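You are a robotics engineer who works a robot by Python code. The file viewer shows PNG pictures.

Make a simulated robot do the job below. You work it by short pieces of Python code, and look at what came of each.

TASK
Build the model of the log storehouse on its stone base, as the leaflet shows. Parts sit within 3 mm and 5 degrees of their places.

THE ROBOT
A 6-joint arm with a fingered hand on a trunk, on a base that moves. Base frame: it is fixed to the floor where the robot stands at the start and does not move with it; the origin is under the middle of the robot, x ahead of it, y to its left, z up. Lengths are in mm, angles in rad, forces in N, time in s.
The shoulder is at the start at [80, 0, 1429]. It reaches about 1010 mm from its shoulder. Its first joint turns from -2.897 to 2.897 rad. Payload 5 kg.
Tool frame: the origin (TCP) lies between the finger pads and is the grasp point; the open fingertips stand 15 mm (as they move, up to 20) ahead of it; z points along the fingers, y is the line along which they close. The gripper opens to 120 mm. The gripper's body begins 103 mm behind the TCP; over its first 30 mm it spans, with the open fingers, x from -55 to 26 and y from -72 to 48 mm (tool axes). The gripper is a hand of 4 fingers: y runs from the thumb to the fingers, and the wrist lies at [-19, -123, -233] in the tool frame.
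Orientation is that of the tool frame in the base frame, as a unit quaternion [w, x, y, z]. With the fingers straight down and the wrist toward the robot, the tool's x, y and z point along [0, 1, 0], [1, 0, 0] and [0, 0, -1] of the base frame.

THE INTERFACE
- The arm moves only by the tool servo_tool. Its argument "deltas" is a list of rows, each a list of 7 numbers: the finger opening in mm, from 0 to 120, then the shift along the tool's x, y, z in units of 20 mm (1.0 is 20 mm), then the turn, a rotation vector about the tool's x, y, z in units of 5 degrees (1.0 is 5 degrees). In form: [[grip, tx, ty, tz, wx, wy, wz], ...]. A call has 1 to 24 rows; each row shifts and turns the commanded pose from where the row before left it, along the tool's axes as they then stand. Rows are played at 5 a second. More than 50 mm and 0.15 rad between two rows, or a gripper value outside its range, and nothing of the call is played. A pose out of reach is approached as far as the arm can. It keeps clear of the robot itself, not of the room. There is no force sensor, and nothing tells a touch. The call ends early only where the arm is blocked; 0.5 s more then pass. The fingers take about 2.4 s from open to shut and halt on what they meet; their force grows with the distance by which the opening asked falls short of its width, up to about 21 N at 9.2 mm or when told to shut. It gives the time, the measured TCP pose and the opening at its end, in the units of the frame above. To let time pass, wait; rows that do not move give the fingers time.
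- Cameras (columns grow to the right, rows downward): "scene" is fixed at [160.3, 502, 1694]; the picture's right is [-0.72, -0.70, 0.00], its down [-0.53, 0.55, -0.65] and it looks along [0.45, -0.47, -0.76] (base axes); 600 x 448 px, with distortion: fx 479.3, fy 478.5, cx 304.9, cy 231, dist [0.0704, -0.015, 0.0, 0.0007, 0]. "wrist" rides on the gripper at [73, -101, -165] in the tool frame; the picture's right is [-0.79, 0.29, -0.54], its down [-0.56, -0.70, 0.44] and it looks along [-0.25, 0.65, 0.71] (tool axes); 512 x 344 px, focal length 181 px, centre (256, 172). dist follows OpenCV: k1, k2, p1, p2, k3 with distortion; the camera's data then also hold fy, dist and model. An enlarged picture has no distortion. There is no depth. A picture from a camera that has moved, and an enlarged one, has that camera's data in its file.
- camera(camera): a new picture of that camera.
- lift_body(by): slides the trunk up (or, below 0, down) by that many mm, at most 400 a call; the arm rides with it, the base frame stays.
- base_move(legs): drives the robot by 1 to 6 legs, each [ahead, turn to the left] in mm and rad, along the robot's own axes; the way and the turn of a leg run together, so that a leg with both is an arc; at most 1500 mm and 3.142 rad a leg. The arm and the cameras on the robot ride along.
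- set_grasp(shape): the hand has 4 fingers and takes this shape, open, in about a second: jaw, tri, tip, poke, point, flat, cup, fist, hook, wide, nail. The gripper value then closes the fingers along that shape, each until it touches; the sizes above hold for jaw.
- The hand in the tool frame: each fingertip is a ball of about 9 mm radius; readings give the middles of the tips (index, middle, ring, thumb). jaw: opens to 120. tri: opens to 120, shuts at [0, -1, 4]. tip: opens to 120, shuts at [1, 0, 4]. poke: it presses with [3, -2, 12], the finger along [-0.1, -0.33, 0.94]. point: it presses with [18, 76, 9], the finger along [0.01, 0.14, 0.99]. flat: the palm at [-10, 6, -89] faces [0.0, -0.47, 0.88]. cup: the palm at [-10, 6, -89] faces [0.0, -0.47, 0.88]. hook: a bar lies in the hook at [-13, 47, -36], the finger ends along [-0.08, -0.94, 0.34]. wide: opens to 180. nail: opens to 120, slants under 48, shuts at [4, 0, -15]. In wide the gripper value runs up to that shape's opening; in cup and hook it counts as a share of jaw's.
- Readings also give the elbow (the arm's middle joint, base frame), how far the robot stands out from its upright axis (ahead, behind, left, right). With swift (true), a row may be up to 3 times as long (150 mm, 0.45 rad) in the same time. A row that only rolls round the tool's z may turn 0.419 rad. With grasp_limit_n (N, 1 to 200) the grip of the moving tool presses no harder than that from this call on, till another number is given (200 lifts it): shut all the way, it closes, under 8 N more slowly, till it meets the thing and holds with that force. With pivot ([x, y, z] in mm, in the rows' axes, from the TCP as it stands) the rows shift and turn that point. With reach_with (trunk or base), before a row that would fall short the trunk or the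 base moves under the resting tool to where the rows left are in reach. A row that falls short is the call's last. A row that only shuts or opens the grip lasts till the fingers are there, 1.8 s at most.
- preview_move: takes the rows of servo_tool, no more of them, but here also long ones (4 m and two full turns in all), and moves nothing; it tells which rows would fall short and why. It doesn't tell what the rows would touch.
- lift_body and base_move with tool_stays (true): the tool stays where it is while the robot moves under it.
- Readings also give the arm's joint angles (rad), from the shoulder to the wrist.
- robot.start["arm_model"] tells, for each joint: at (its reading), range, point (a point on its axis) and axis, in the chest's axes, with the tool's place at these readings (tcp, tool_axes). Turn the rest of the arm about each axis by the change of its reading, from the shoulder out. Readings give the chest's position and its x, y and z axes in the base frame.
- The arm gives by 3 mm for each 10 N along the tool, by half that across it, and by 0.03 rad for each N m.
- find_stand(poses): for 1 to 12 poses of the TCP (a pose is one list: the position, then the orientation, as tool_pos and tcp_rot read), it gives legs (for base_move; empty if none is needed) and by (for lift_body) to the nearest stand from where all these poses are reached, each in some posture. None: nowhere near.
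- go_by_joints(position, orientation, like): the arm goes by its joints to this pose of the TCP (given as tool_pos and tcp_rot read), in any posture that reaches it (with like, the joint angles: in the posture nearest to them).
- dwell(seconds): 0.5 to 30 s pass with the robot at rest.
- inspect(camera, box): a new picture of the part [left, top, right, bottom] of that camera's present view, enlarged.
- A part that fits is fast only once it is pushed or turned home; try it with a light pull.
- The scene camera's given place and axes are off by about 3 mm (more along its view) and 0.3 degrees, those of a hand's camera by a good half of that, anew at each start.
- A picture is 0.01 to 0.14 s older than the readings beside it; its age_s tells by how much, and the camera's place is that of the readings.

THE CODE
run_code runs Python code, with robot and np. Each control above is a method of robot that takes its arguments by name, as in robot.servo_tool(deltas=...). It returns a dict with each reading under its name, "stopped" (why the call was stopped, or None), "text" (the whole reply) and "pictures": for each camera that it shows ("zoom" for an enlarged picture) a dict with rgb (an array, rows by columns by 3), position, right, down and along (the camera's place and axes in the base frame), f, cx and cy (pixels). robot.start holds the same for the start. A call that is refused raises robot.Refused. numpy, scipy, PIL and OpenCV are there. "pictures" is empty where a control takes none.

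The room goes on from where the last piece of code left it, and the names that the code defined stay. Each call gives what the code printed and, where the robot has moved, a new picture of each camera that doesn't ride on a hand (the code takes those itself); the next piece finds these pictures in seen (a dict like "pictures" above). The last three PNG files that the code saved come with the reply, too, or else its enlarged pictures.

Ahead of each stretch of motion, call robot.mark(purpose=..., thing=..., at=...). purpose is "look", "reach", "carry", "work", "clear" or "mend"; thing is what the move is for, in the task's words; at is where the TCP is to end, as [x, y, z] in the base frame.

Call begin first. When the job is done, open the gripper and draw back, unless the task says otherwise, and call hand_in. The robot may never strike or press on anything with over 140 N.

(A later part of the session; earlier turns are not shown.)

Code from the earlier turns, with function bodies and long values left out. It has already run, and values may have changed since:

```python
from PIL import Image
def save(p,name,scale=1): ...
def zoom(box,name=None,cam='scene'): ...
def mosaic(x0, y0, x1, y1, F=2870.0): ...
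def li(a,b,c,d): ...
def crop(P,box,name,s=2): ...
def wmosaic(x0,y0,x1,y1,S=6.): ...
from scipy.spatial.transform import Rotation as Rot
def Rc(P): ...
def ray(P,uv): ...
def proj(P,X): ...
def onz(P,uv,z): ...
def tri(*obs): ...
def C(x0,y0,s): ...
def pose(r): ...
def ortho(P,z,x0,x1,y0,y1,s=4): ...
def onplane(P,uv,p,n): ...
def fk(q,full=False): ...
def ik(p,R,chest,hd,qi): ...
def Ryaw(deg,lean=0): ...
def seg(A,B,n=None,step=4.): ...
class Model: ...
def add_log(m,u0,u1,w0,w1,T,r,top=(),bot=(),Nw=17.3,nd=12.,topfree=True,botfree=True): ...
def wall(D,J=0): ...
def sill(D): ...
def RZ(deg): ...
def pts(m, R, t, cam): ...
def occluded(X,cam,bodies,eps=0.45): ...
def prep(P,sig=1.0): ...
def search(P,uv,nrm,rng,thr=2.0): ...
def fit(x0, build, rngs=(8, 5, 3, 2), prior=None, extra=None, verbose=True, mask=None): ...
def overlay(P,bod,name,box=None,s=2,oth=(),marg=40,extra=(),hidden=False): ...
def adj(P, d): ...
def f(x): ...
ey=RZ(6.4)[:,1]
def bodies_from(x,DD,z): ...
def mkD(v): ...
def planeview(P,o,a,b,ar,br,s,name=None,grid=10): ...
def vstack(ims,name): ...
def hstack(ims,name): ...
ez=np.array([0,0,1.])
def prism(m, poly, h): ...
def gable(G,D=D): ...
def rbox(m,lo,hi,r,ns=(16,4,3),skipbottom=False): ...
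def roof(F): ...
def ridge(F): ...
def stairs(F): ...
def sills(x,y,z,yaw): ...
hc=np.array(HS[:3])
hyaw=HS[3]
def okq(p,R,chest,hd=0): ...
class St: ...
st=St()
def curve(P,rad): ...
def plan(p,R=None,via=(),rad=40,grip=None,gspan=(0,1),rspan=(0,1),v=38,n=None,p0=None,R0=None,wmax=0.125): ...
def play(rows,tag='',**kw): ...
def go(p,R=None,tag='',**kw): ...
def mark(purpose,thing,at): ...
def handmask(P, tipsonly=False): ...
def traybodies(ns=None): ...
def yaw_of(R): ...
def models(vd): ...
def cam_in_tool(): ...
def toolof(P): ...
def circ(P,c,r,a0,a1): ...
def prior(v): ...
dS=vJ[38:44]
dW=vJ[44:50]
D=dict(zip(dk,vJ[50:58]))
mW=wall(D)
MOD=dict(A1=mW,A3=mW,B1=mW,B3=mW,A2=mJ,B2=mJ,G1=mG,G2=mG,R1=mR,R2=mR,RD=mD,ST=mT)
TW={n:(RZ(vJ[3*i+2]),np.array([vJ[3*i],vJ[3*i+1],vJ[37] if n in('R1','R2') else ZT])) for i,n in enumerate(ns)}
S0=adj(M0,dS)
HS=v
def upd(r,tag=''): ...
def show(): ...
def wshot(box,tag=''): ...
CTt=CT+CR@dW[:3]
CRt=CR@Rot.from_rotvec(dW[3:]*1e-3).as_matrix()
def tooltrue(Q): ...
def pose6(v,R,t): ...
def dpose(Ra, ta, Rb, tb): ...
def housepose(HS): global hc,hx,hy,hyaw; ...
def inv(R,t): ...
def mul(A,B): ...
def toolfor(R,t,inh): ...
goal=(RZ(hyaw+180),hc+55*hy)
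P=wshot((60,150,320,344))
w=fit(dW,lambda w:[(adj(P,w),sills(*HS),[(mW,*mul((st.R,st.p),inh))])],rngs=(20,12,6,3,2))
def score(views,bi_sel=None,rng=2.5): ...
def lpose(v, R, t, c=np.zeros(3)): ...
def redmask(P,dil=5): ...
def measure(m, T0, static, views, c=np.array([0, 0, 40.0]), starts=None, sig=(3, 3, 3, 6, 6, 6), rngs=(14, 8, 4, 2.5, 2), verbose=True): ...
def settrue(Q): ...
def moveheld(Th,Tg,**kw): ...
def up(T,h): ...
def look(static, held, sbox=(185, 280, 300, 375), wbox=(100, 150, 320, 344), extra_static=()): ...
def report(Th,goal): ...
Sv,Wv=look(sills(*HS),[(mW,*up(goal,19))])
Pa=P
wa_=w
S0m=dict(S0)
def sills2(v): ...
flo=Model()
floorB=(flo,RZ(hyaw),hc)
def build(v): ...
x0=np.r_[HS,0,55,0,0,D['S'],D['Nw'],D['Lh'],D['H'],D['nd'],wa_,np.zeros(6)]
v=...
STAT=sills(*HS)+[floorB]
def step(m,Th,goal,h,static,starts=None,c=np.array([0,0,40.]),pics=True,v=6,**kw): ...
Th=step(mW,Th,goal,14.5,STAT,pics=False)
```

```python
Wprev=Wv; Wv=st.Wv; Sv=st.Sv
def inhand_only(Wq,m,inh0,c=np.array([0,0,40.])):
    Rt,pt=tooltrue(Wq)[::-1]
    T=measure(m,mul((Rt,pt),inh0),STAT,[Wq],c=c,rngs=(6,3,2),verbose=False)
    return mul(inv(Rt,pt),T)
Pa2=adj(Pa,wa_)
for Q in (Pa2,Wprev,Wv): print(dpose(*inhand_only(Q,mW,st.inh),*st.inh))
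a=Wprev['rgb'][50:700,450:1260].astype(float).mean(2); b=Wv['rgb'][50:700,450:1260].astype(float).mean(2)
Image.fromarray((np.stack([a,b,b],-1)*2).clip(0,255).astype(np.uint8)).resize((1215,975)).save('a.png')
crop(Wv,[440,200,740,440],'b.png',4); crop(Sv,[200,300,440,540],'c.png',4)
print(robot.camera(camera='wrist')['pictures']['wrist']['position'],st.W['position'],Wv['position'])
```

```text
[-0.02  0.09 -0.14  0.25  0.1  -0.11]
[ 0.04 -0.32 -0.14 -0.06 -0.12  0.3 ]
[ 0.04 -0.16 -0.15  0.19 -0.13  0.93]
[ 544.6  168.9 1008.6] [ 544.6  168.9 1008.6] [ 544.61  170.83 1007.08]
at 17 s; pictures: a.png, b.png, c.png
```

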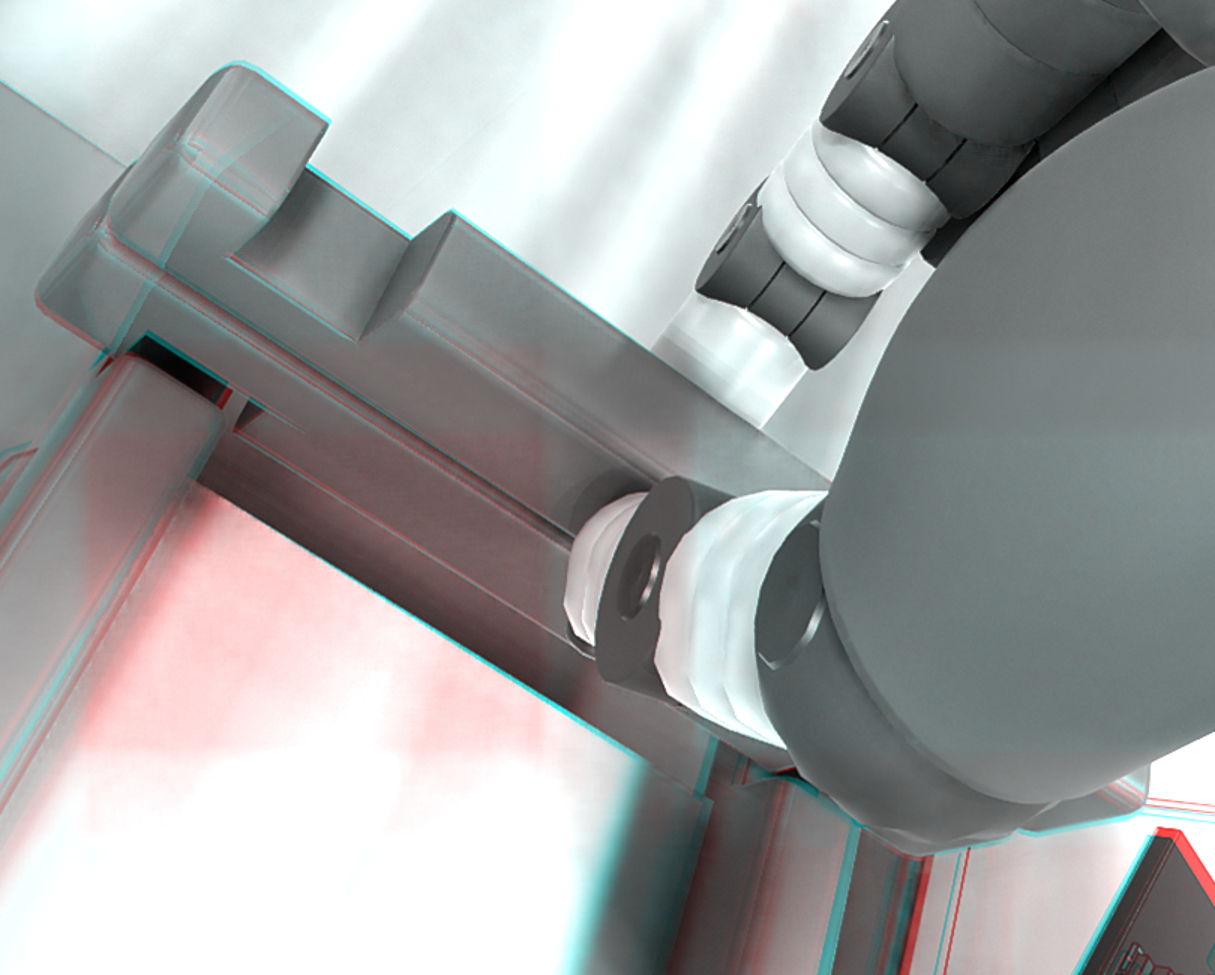

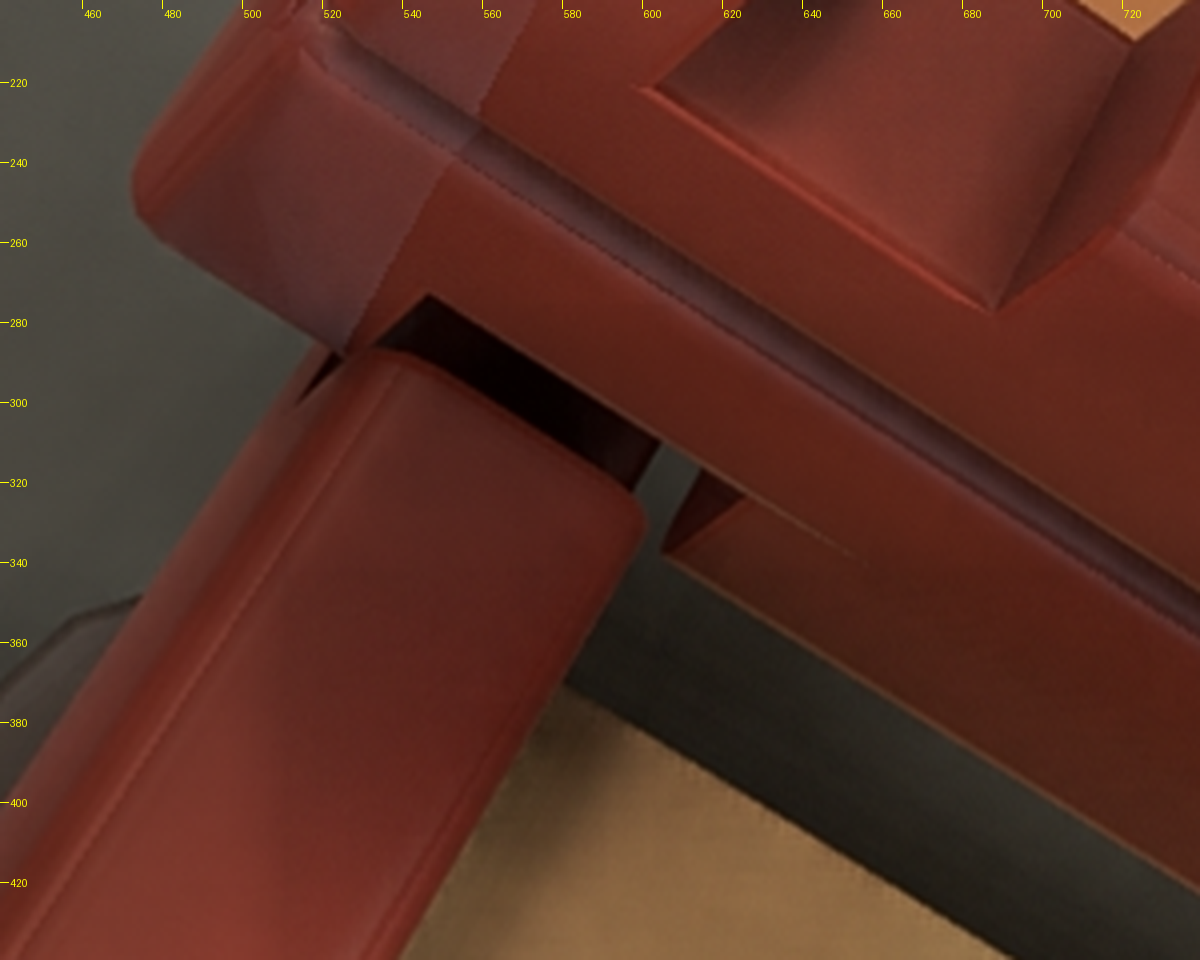

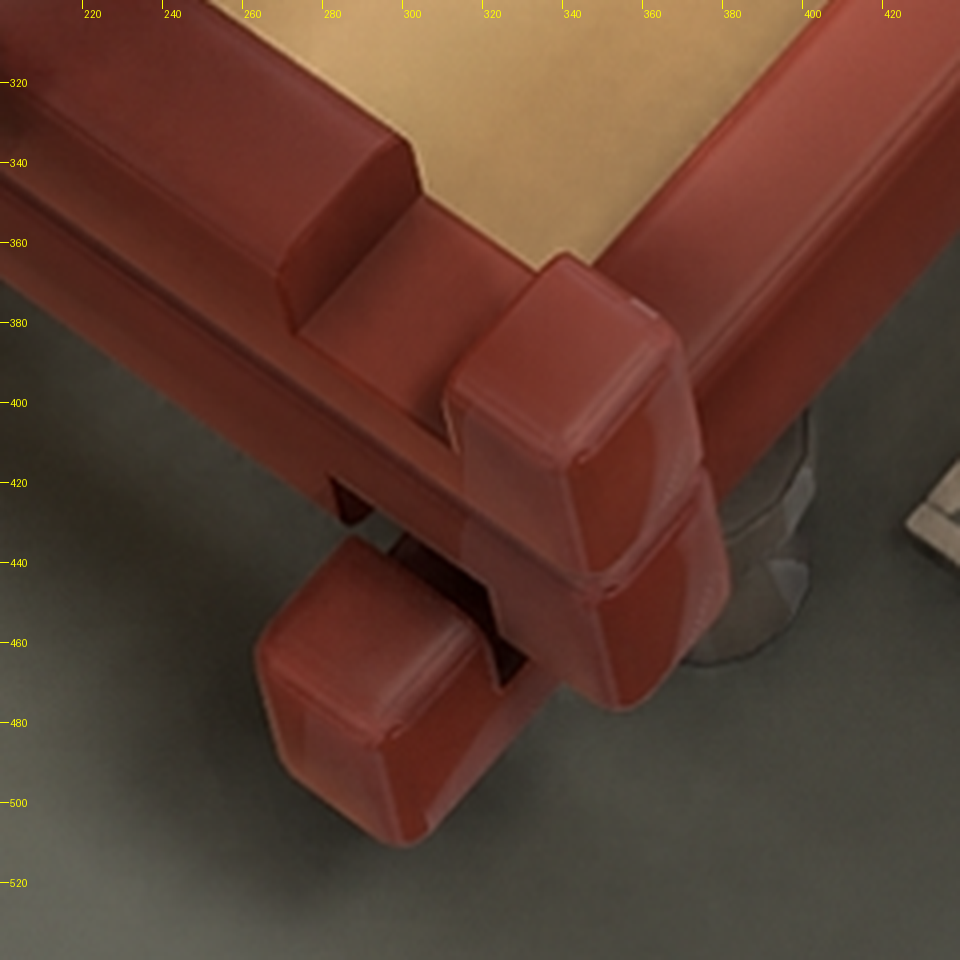

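```python
def step(m,Th,goal,h,static,starts=None,c=np.array([0,0,40.]),pics=True,v=3,**kw):
    inh=mul(inv(st.R,st.p),Th); Rn,pn=toolfor(*up(goal,h),inh)
    rows=plan(pn,Rn,v=v,wmax=0.04); play(rows); st.pred=(Rn,pn); st.inh=inh
    return check(m,goal,static,starts,c,pics,**kw)
def check(m,goal,static,starts=None,c=np.array([0,0,40.]),pics=True,rngs=(8,4,2.5,2),**kw):
    Sv,Wv=look(static,[(m,*mul(st.pred,st.inh))],**kw)
    Th=measure(m,mul((st.R,st.p),st.inh),static,[Sv,Wv],starts=starts,c=c,rngs=rngs)
    report(Th,goal); print('in hand change',dpose(*mul(inv(st.R,st.p),Th),*st.inh))
    overlay(Sv,[(m,*Th)],'t1.png',oth=static,s=1.6); overlay(Wv,[(m,*Th)],'t2.png',oth=static,s=0.9)
    ims=[Image.open('t1.png').copy(),Image.open('t2.png').copy()]
    import os; os.remove('t1.png'); os.remove('t2.png'); hstack(ims,'a.png')
    st.Sv,st.Wv=Sv,Wv
    return Th
Th=step(mW,Th,goal,8,STAT)
```

```text
t 18.3 p [614.39 287.98 843.32] read-cam [-2.49 -0.08 -0.62] zyx [97.66 -3.07 -4.67] grip 10.9 tips [[2.4, 12.6, 5.5], [-11.6, -2.0, -69.9], [-33.5, -5.9, -78.0], [1.1, -15.4, 3.1]] q [-0.307, 0.307, 0.0, 1.429, 0.672, -1.522, -1.377] chest [72.6, 0.8, 1429.9]
tile (344, 512, 3) 1087.9 127.8 -688.4 234.66666666666669 286.6666666666667
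wrist fit 102 119 [ 0.71 -2.74  0.52  1.68 -0.65  0.74] sd [0.5  0.45 0.29 2.29 2.22 1.47]
tool vs commanded [-0.55  0.14 -1.66] [-0.02 -0.03  0.08]
   [-0.06 -0.11 -0.16  0.26  0.31  0.42] 136.1 163
sd [0.05 0.07 0.14 0.15 0.13 0.06]
held vs goal [ 0.22 -0.13  6.18  0.29  0.33  0.51]
 notch 55 [0.25 0.33 5.86]
 notch -55 [ 0.26 -0.65  6.5 ]
in hand change [-0.28  0.07 -0.16  0.26  0.31  0.42]
at 18 s; pictures: scene, a.png
```

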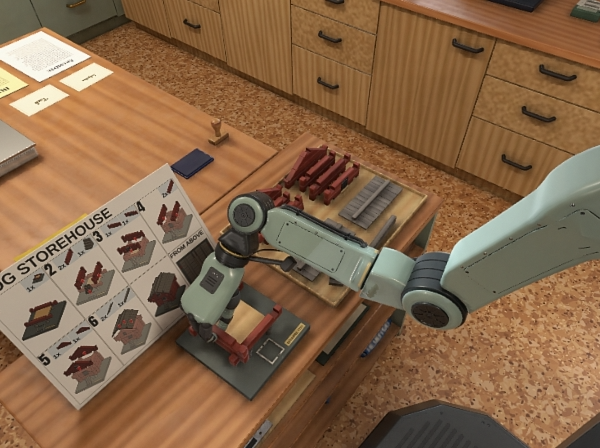

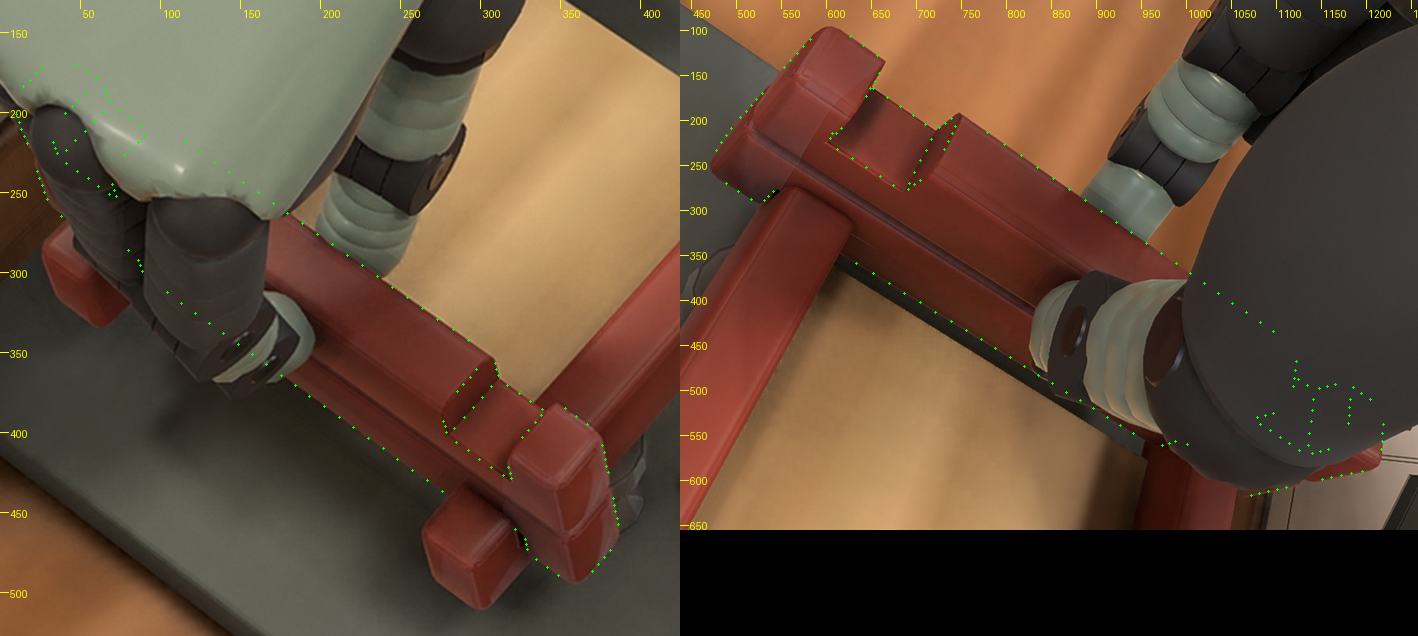

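```python
inh=mul(inv(st.R,st.p),Th)
Rn,pn=st.R,st.p+[0,0,-6.3]
play(plan(pn,Rn,v=3)); st.pred=(Rn,pn); st.inh=inh
Th=check(mW,goal,STAT)
```

```text
t 19.4 p [614.05 289.35 838.16] read-cam [-2.15 -1.45  0.24] zyx [97.66 -3.03 -4.61] grip 10.9 tips [[2.4, 12.6, 5.5], [-11.6, -2.0, -69.9], [-33.5, -5.9, -78.0], [1.1, -15.4, 3.1]] q [-0.309, 0.307, 0.0, 1.414, 0.672, -1.51, -1.386] chest [72.6, 0.8, 1429.9]
tile (344, 512, 3) 1087.9 127.8 -688.4 234.66666666666669 286.6666666666667
wrist fit 104 118 [ 0.33 -1.73 -0.06  0.76  0.09 -0.69] sd [0.44 0.39 0.22 1.97 2.11 1.  ]
tool vs commanded [0.22 0.17 0.92] [-0.07 -0.05  0.  ]
   [ 0.04  0.08  0.24 -0.15  0.16 -0.07] 124.3 151
sd [0.05 0.07 0.16 0.16 0.14 0.07]
held vs goal [-0.11 -0.23  1.04  0.21  0.53  0.44]
 notch 55 [-0.06  0.17  0.53]
 notch -55 [-0.05 -0.68  1.54]
in hand change [-0.06 -0.03  0.24 -0.15  0.16 -0.07]
at 19 s; pictures: scene, a.png
```

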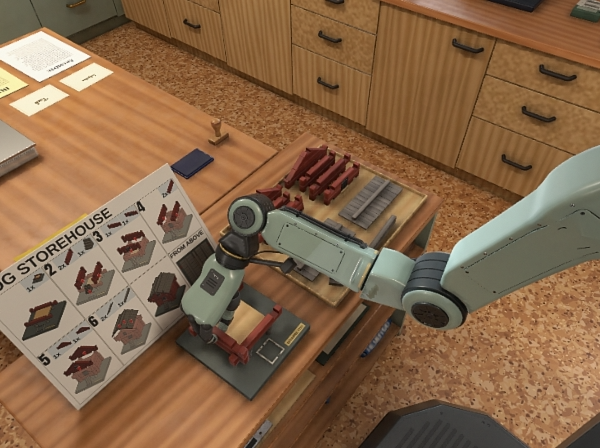

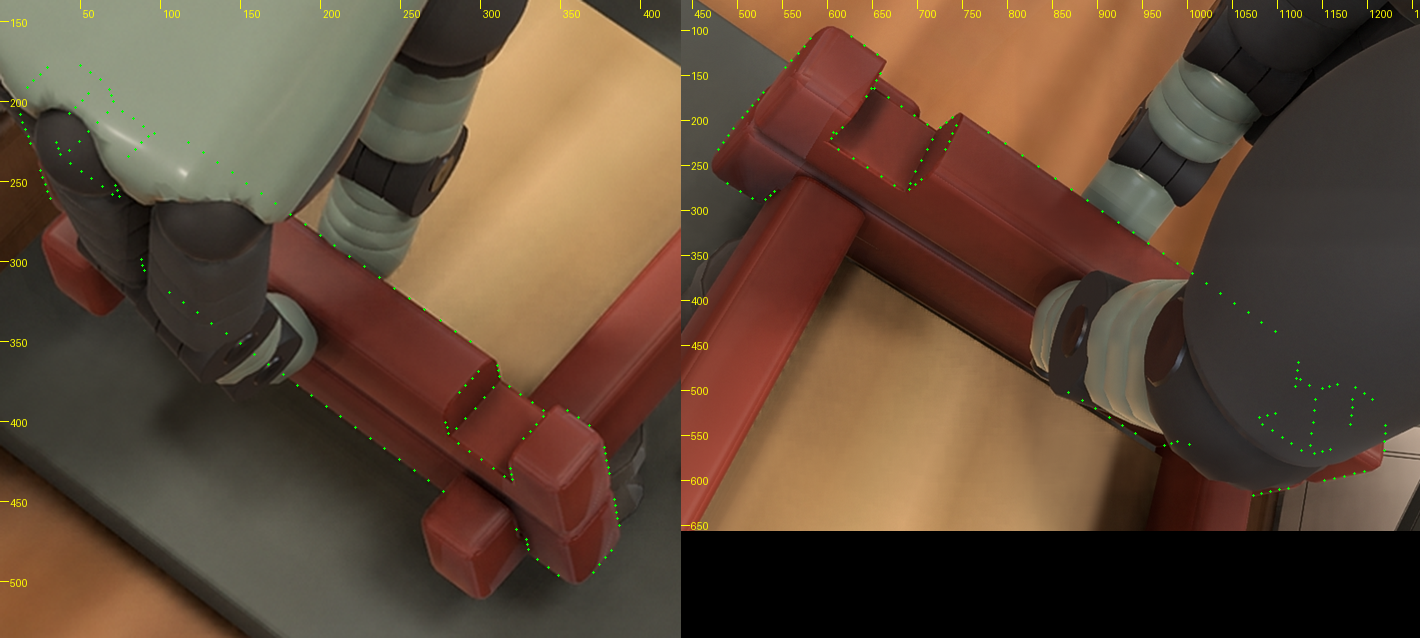

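```python
PL={'A3':(mW,*goal)}
def tray_u(n,u,w): 
    R,t=TW[n]; return t+ey*u+np.array([0,0,w])
ex=RZ(6.3)[:,0]; ey=RZ(6.3)[:,1]
gp=np.array([1.3,-0.8,4.2])
Rg=Ryaw(6.3,-1); pg=tray_u('A1',-68.5,2*D['H']-6.5)-Rg@gp
mark('clear','side wall (step 2)',st.p+[0,0,40])
play([[21,0,0,0,0,0,0]],'open')
ph=pg+[0,0,22]
mark('reach','second side wall (step 2)',pg)
rows=plan(ph,Rg,via=[st.p+[0,0,62],ph+[0,0,60]],rad=[(35,60),(70,45)],rspan=(0.1,0.85),v=36)
print(len(rows),np.array([p for p,R in plan.poses])[::2],robot.preview_move(deltas=rows.tolist())['text'])
```

```text
t 20.9 p [614.12 289.49 838.37] read-cam [-2.12 -1.49  0.23] zyx [97.68 -3.03 -4.62] grip 22.5 tips [[2.5, 19.2, 4.2], [-11.1, -3.6, -60.5], [-33.2, -6.9, -69.6], [0.8, -20.5, 2.8]] q [-0.309, 0.307, 0.0, 1.414, 0.672, -1.51, -1.386] chest [72.6, 0.8, 1429.9]
24 [[ 614.12  289.49  845.93]
 [ 614.42  288.93  872.08]
 [ 627.14  264.63  895.93]
 [ 649.47  221.98  897.79]
 [ 675.09  173.06  895.93]
 [ 702.63  120.46  893.92]
 [ 730.82   66.64  891.87]
 [ 758.36   14.04  889.86]
 [ 783.98  -34.89  887.99]
 [ 806.14  -77.21  881.93]
 [ 819.71 -103.13  858.49]
 [ 821.41 -106.37  832.82]] every row is in reach
fingertips at the last pose, as now bent (base frame): [[836.0, -105.0, 819.0], [813.0, -120.0, 885.0], [812.0, -143.0, 893.0], [796.0, -110.0, 821.0]]
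at 21 s; pictures: scene
```

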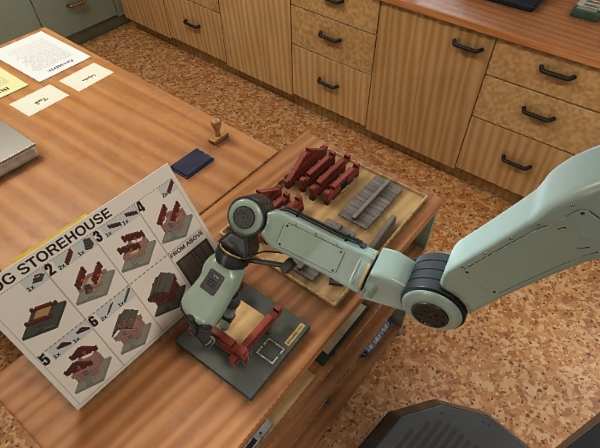

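```python
play(rows,'to A1'); st.pred=(Rg,ph)
SM=mosaic(170,150,360,400); Sv=adj(SM,dS); Sv['mask']=~redmask(Sv)
T=measure(mW,goal,STAT,[Sv],sig=(1,1,0.7,1,1,1),rngs=(5,3,2)); report(T,goal)
overlay(Sv,[(mW,*T)],'a.png',oth=STAT,s=1,box=[0,0,1138,1497])
P=wshot((100,120,340,330)); P['mask']|=~redmask(P); P['k']=1.4
rest=['A2','A1','G1','B3','B2','B1']
w=fit(dW,lambda w:[(adj(P,w),traybodies(rest),[])],rngs=(12,6,3,2),prior=lambda w:(w-dW)/np.array([2,2,2,5,5,5.])*0.7); print(w-dW)
Wv=adj(P,w); settrue(Wv); print(st.p-ph)
overlay(Wv,traybodies(rest),'b.png',box=[0,0,1440,1260],s=1)
```

```text
t 26.2 p [ 817.75 -109.41  823.01] read-cam [-0.55 -0.19  0.69] zyx [ 5.87 -0.81 -0.09] grip 22.6 tips [[2.5, 19.2, 4.2], [-11.2, -4.0, -55.8], [-33.0, -8.2, -66.0], [0.8, -20.5, 2.8]] q [0.258, 0.469, 0.0, 1.129, 0.26, -0.988, -0.435] chest [72.5, 0.7, 1429.9]
   [-0.17  0.09 -0.45 -0.2   0.1   0.34] 119.7 143
sd [0.46 0.33 1.   0.15 0.21 0.08]
held vs goal [-0.24 -0.05 -0.45 -0.2   0.1   0.34]
 notch 55 [-0.23  0.3  -0.55]
 notch -55 [-0.23 -0.36 -0.35]
tile (344, 512, 3) 1087.9 7.8 -604.4 254.66666666666669 272.6666666666667
n 530 rms 0.43 per view [(0, 0, 39), (0, 1, 161), (0, 2, 98), (0, 3, 67), (0, 4, 115), (0, 5, 44)]
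[ 3.   -0.25  0.51 -2.03  2.36  4.53]
[-2.28 -5.7  -0.82]
at 26 s; pictures: scene, a.png, b.png
```

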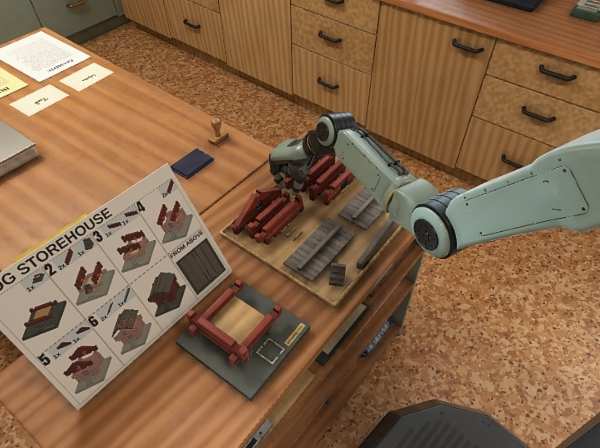

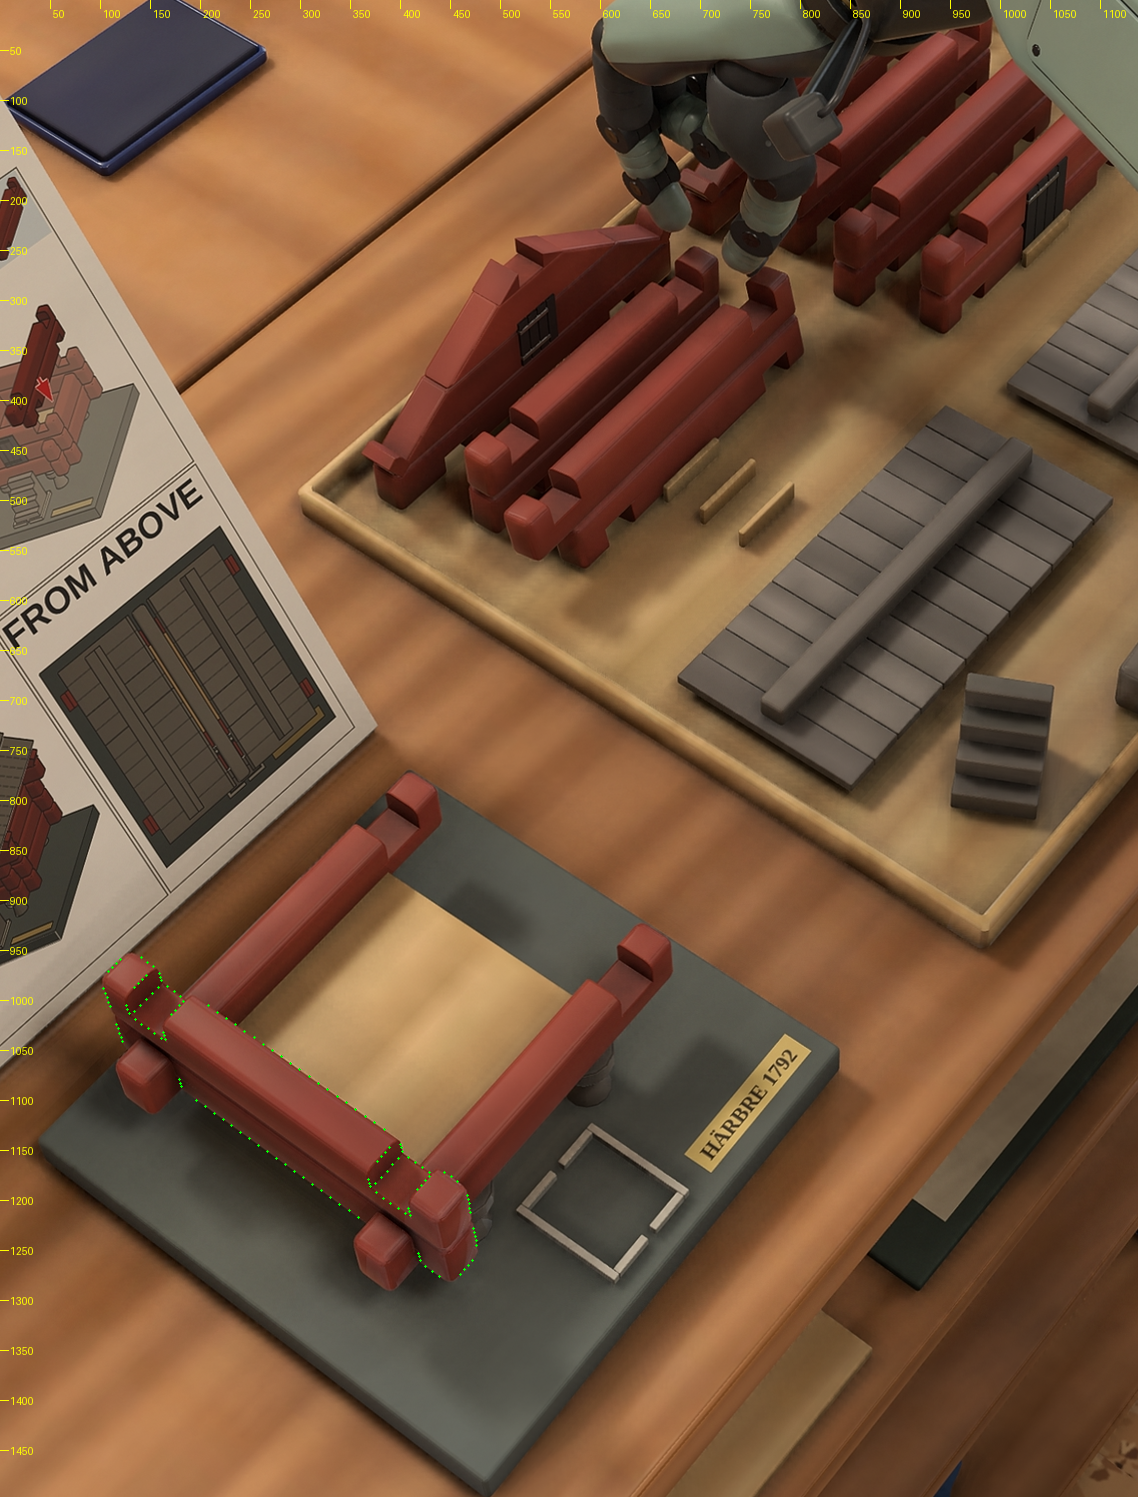

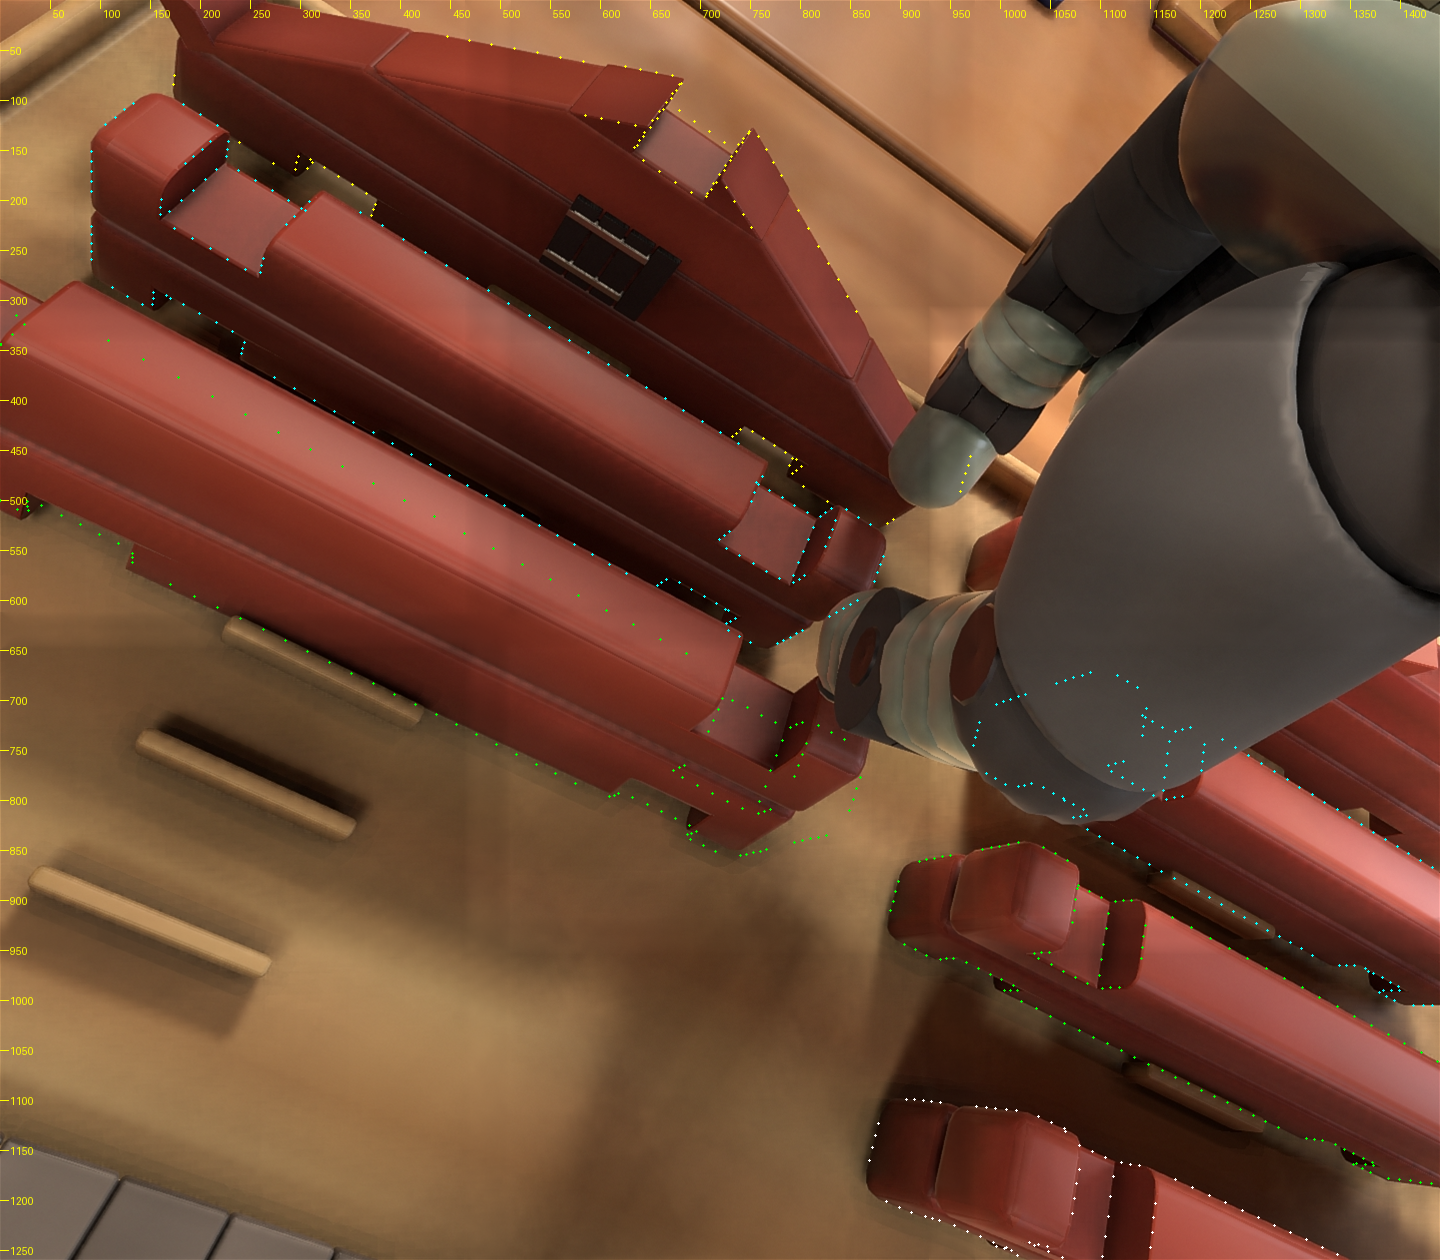

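```python
PL['A3']=(mW,*lpose(np.array([-0.1,0,0,0,0,0.34]),*goal))
def rolled(n,v):
    # v: along, across, roll, yaw ; rolls on its rounded bottom edge
    R,t=TW0[n]; r=D['r']; e=D['T']/2-r; s=-np.sign(v[2])
    return lpose(np.array([v[0],v[1],0,v[2],0,v[3]]),R,t,c=np.array([0,s*e,r]))
TW0=dict(TW)
def fit_tray(n,views,starts=(0,-9,9),others=None):
    best=None
    for a in starts:
        b=lambda v:[(Q,[(MOD[n],*rolled(n,v))],traybodies([k for k in (others or rest) if k!=n])) for Q in views]
        v=fit(np.array([0,0,a+0.01,0]),b,rngs=(12,6,3,2),prior=lambda v:v/np.array([5,3,15,3]),verbose=False); s_,k=score(b(v))
        if best is None or s_>best[0]: best=(s_,k,v)
    print(n,round(best[0]),best[1],best[2]); TW[n]=rolled(n,best[2]); return best[2]
for n in ['A2','A1','G1']: fit_tray(n,[Sv,Wv])
overlay(Wv,traybodies(rest),'b.png',box=[0,0,1100,900],s=1.1)
o=TW0['A3'][1]+[0,0,8]
hstack([planeview(Q,o,-ey,ex,(-30,30),(-20,45),10,grid=5) for Q in (Sv,Wv)],'a.png')
```

```text
A2 153 287 [ 0.4   0.49 11.44  1.19]
A1 188 280 [-0.03  0.1   0.13  0.05]
G1 106 217 [-0.06 -0.17 -0.1   0.12]
at 26 s; pictures: b.png, a.png
```

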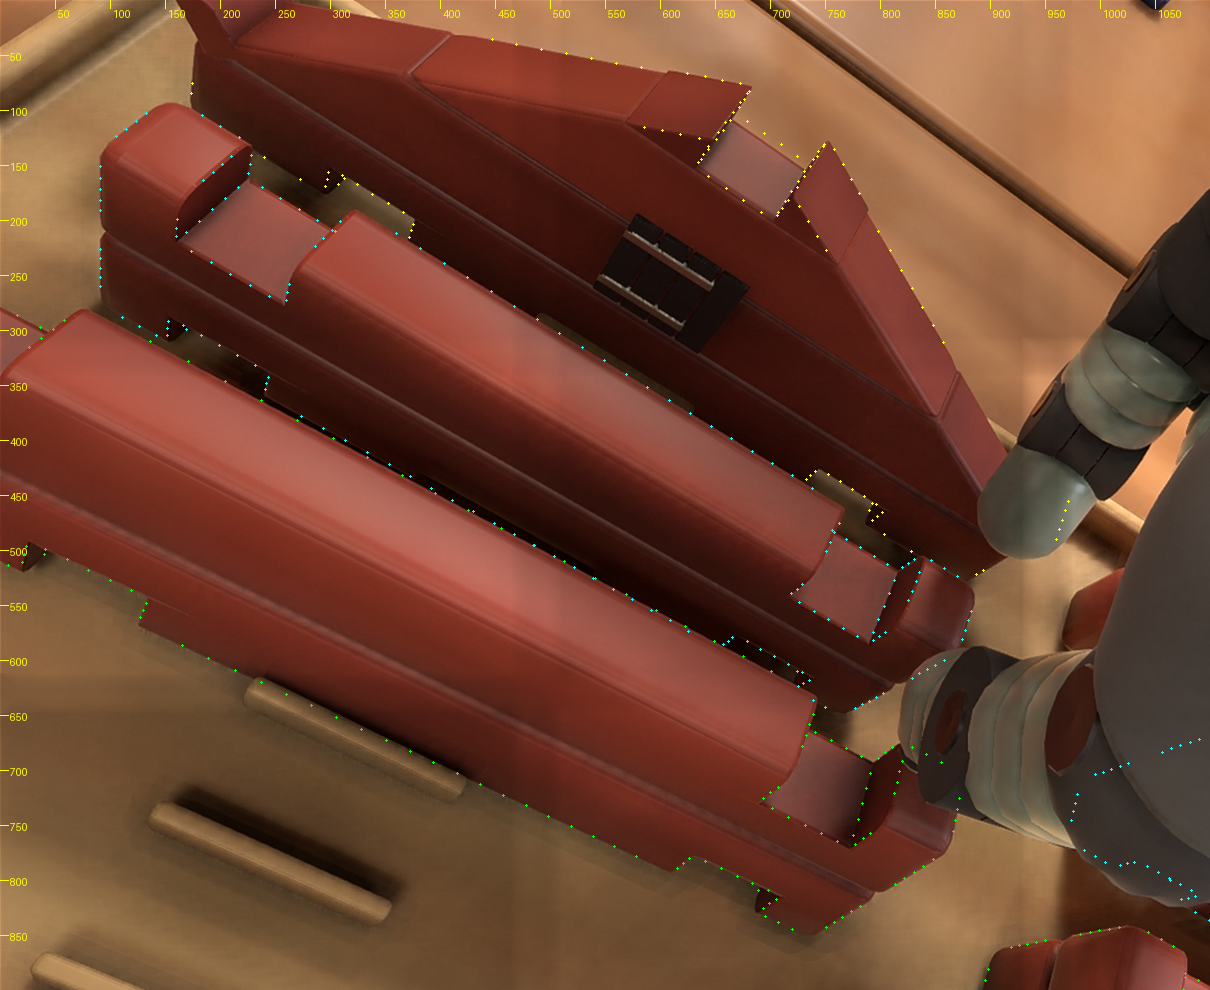

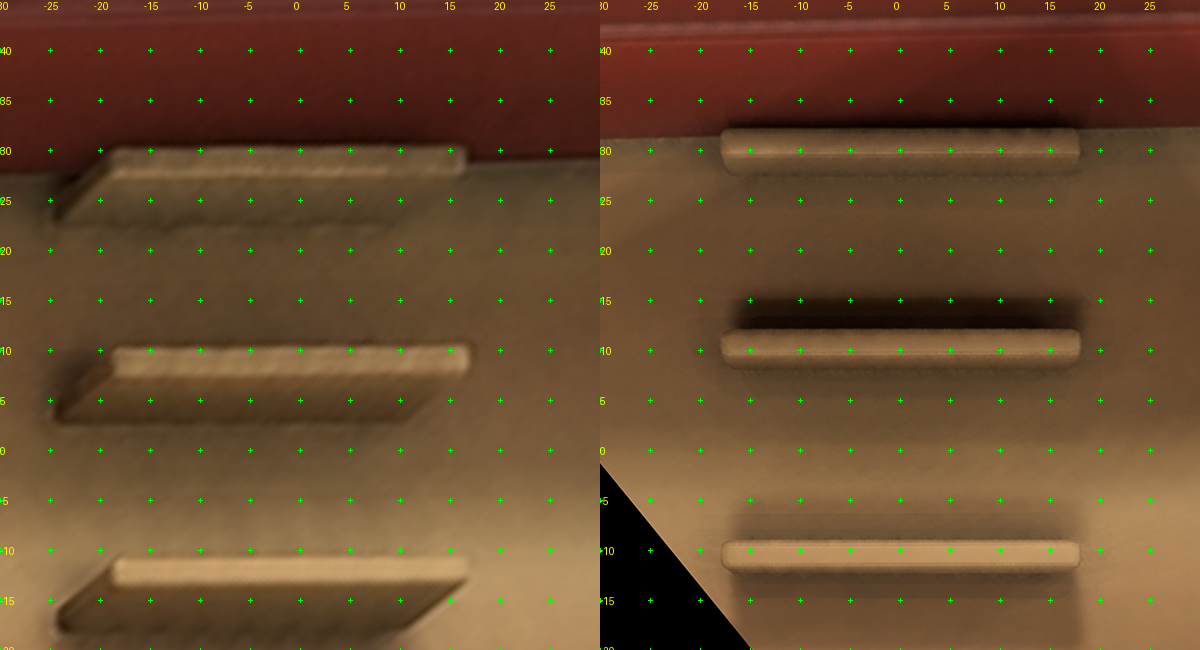

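```python
from scipy.spatial import cKDTree
from scipy.ndimage import binary_erosion
def cloud(m,res=0.7):
    if hasattr(m,'tree'): return m.tree
    lo=m.P.min(0)-5; hi=m.P.max(0)+5
    g=np.stack(np.meshgrid(*[np.arange(lo[k],hi[k],res) for k in range(3)],indexing='ij'),-1); sh=g.shape[:3]; g=g.reshape(-1,3).astype(np.float32)
    ins=np.zeros(len(g),bool)
    for N,c in m.poly: ins|=((g@N.T.astype(np.float32))<=c+0.2).all(1)
    ins=ins.reshape(sh); s=ins&~binary_erosion(ins)
    m.tree=cKDTree(g[s.ravel()]); return m.tree
def fingers(tips):
    i=np.array(tips[0],float);t=np.array(tips[3],float); out=[]
    for nm,ch_,rs in (('index',[i,i+[0.5,11.3,-16.6],i+[2,20.3,-44.2],np.array([8,37,-91.])],[8.85,9.3,10.3,11]),('thumb',[t,t+[3,-11,-23],t+[7,-23,-64]],[10,11,14])):
        for k in range(len(ch_)-1):
            for s in np.linspace(0,1,12): out.append((nm,ch_[k]*(1-s)+ch_[k+1]*s,rs[k]*(1-s)+rs[k+1]*s))
    return out
def clear(R,p,bodies,tips=None):
    F=fingers(tips or st.r['fingertips']); X=np.array([f[1] for f in F])@R.T+p; r=np.array([f[2] for f in F]); nm=np.array([f[0] for f in F]); o={}
    for n,(m,Rb,tb) in bodies.items():
        d=cloud(m).query((X-tb)@Rb)[0]-r
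        for f in ('index','thumb'):
            if d[nm==f].min()<6: o[f[0]+'-'+n]=round(float(d[nm==f].min()),1)
    return o
def tb(ns_): return {n:(MOD[n],*TW[n]) for n in ns_}
gp=np.array([1.6,-0.8,3.5])
def rowpose(n,u,y,h,lean,tw=None):
    R=Ryaw(6.3,lean); t=(tw or TW0)[n][1]
    return R,t+ey*u+ex*y+[0,0,h]-R@gp
for u,y,h,l in [(-88,8,44,0),(-90,8,44,0),(-90,8,43,0),(-88,7,45,0),(-88,0,43,0),(-88,-1,43,0),(-68.5,0,41,0),(-68.5,0,41,-2)]:
    print((u,y,h,l),clear(*rowpose('A1',u,y,h,l),tb(rest)))
TWs=dict(TW); TW['A2']=TW0['A2']; print('A2 upright')
for u,y,h,l in [(-88,0,43,0),(-88,-1.5,43,0),(-68.5,0,41,0),(-122,0,41,0),(-100,0,41,0),(-53,0,41,0),(-53,0,41,-2),(-56,0,41,-2),(-56,0,40,-2),(-45,0,41,-2)]:
    print((u,y,h,l),clear(*rowpose('A1',u,y,h,l),tb([k for k in rest if k!='A1'])))
TW=TWs
```

```text
(-88, 8, 44, 0) {'t-A2': 2.1, 't-A1': 3.5, 'i-G1': 1.0}
(-90, 8, 44, 0) {'t-A2': 2.7, 't-A1': 5.3, 'i-G1': 0.5}
(-90, 8, 43, 0) {'t-A2': 2.3, 't-A1': 5.3, 'i-G1': -0.3}
(-88, 7, 45, 0) {'t-A2': 1.8, 't-A1': 4.0, 'i-G1': 2.3}
(-88, 0, 43, 0) {'t-A2': -4.6}
(-88, -1, 43, 0) {'t-A2': -5.2}
(-68.5, 0, 41, 0) {'t-A2': -4.7, 'i-A1': 3.1, 't-A1': 1.7, 'i-G1': 1.5}
(-68.5, 0, 41, -2) {'t-A2': -4.9, 'i-A1': 3.1, 't-A1': 1.7, 'i-G1': 2.1}
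A2 upright
(-88, 0, 43, 0) {'t-A2': 1.9}
(-88, -1.5, 43, 0) {'t-A2': 0.7}
(-68.5, 0, 41, 0) {'t-A2': 1.7, 'i-G1': 1.5}
(-122, 0, 41, 0) {'t-B2': 1.0}
(-100, 0, 41, 0) {}
(-53, 0, 41, 0) {'t-A2': 0.4, 'i-G1': -4.0}
(-53, 0, 41, -2) {'t-A2': -0.3, 'i-G1': -3.2}
(-56, 0, 41, -2) {'t-A2': -0.3, 'i-G1': -2.1}
(-56, 0, 40, -2) {'t-A2': -0.7, 'i-G1': -2.7}
(-45, 0, 41, -2) {'t-A2': -0.3, 'i-G1': -5.8}
at 26 s; pictures: none, as the robot has not moved
```

```python
TWs=dict(TW); TW['A2']=TW0['A2']
for u in (-54,-58,-62):
    for y,h,l in [(-1.5,41,0),(-1.5,41,-4),(-1.5,41.5,-8),(-2,42,-4)]:
        TW['A1']=(TW0['A1'][0],TW0['A1'][1]-53*ey)
        print((u,y,h,l),clear(*rowpose('A1',u,y,h,l),tb(rest)))
TW=TWs
print((TW0['A1'][1]-TW0['B1'][1])@ey-2*D['Lh'],(TW0['A1'][1]-TW0['B1'][1])@ex)
```

```text
(-54, -1.5, 41, 0) {'t-A2': -0.9, 'i-A1': 1.6, 't-A1': 3.1, 'i-G1': -2.6}
(-54, -1.5, 41, -4) {'t-A2': -2.2, 'i-A1': 1.6, 't-A1': 3.1, 'i-G1': -0.8}
(-54, -1.5, 41.5, -8) {'t-A2': -3.4, 'i-A1': 1.6, 't-A1': 3.0, 'i-G1': 1.1}
(-54, -2, 42, -4) {'t-A2': -2.1, 'i-A1': 1.1, 't-A1': 3.6, 'i-G1': 0.1}
(-58, -1.5, 41, 0) {'t-A2': -0.8, 'i-A1': 1.6, 't-A1': 3.1, 'i-G1': -1.1}
(-58, -1.5, 41, -4) {'t-A2': -2.1, 'i-A1': 1.6, 't-A1': 3.1, 'i-G1': 0.5}
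(-58, -1.5, 41.5, -8) {'t-A2': -3.3, 'i-A1': 1.6, 't-A1': 3.0, 'i-G1': 2.3}
(-58, -2, 42, -4) {'t-A2': -2.0, 'i-A1': 1.1, 't-A1': 3.6, 'i-G1': 1.4}
(-62, -1.5, 41, 0) {'t-A2': 0.6, 'i-A1': 1.6, 't-A1': 3.1, 'i-G1': 0.2}
(-62, -1.5, 41, -4) {'t-A2': -0.6, 'i-A1': 1.6, 't-A1': 3.1, 'i-G1': 1.8}
(-62, -1.5, 41.5, -8) {'t-A2': -1.7, 'i-A1': 1.6, 't-A1': 3.0, 'i-G1': 3.4}
(-62, -2, 42, -4) {'t-A2': -0.5, 'i-A1': 1.1, 't-A1': 3.6, 'i-G1': 2.6}
56.113468558923756 -0.06511869752714647
at 26 s; pictures: none, as the robot has not moved
```

```python
def chain(ways,v=5,grip=None):
    # rows through a list of (R,p), at an even pace
    rows=[];R,p=st.R,st.p
    for Rn,pn in ways:
        n=max(1,int(np.ceil(np.linalg.norm(pn-p)/v))); rv=Rot.from_matrix(R.T@Rn).as_rotvec(); Ra,pa=R,p
        for i in range(1,n+1):
            pi=pa+(pn-pa)*i/n; Ri=Ra@Rot.from_rotvec(rv*i/n).as_matrix()
            rows.append([st.grip if grip is None else grip,*(R.T@(pi-p)/20),*(Rot.from_matrix(R.T@Ri).as_rotvec()/np.radians(5))]); R,p=Ri,pi
    st.pred=(R,p); return rows
def traylook(ns_,fitn=(),wbox=(100,120,340,330),sbox=None,pic=True):
    P=wshot(wbox); P['mask']|=~redmask(P); P['k']=1.4
    ref=[n for n in ns_ if n not in fitn]
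    w=fit(dW,lambda w:[(adj(P,w),traybodies(ref),traybodies(list(fitn)) if fitn else [])],rngs=(14,7,3,2),prior=lambda w:(w-dW)/np.array([2,2,2,5,5,5.])*0.7); print('cam',w-dW,fit.sd)
    Wv=adj(P,w); settrue(Wv); print('tool vs commanded',st.p-st.pred[1],np.degrees(Rot.from_matrix(st.R@st.pred[0].T).as_rotvec()))
    views=[Wv]
    if sbox:
        Sv=adj(mosaic(*sbox),dS); Sv['mask']=~redmask(Sv); views.append(Sv); st.Sv=Sv
    for n in fitn: fit_tray(n,views,others=ns_)
    st.Wv=Wv
    if pic: overlay(Wv,traybodies(ns_),'a.png',box=[0,0,Wv['rgb'].shape[1],Wv['rgb'].shape[0]],s=0.85)
    return Wv
def inrow(n):
    q=st.p+st.R@gp-TW0[n][1]; return np.array([q@ey,q@ex,q[2]])
print(inrow('A1'))
ways=[rowpose('A1',-88,7,54,0),rowpose('A1',-88,7,44.5,0),rowpose('A1',-87,-1.5,43.5,0),rowpose('A1',-80,-0.5,42.5,-1),rowpose('A1',-68.5,-0.3,41,-1)]
rows=chain(ways,v=6); print(len(rows)); play(rows,'nudge')
traylook(rest,('A2','A1')); print(inrow('A1'),clear(st.R,st.p,tb(rest)))
```

```text
[-73.61  -2.9   62.91]
12
t 28.8 p [ 819.6  -104.28  802.6 ] read-cam [-2.   -0.52 -0.4 ] zyx [ 6.9  -1.07 -0.03] grip 22.6 tips [[2.5, 19.2, 4.2], [-11.2, -4.0, -55.8], [-33.0, -8.2, -66.0], [0.8, -20.5, 2.8]] q [0.255, 0.476, 0.0, 1.052, 0.286, -0.92, -0.473] chest [72.7, 0.8, 1429.9]
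tile (344, 512, 3) 1087.9 7.8 -604.4 254.66666666666669 272.6666666666667
n 259 rms 0.41 per view [(0, 0, 91), (0, 1, 34), (0, 2, 89), (0, 3, 39)]
cam [ 3.04  1.41  1.16 -1.86  3.3   6.77] [0.23 0.24 0.11 1.04 1.05 0.36]
tool vs commanded [-0.64 -1.46  0.37] [ 0.09 -0.18  0.18]
A2 90 109 [0.37 0.3  0.29 0.06]
A1 124 143 [0.01 0.16 0.13 0.03]
[-69.88  -1.09  41.37] {'t-A2': -0.1, 'i-A1': 2.1, 't-A1': 2.7, 'i-G1': 3.4}
at 29 s; pictures: scene, a.png
```

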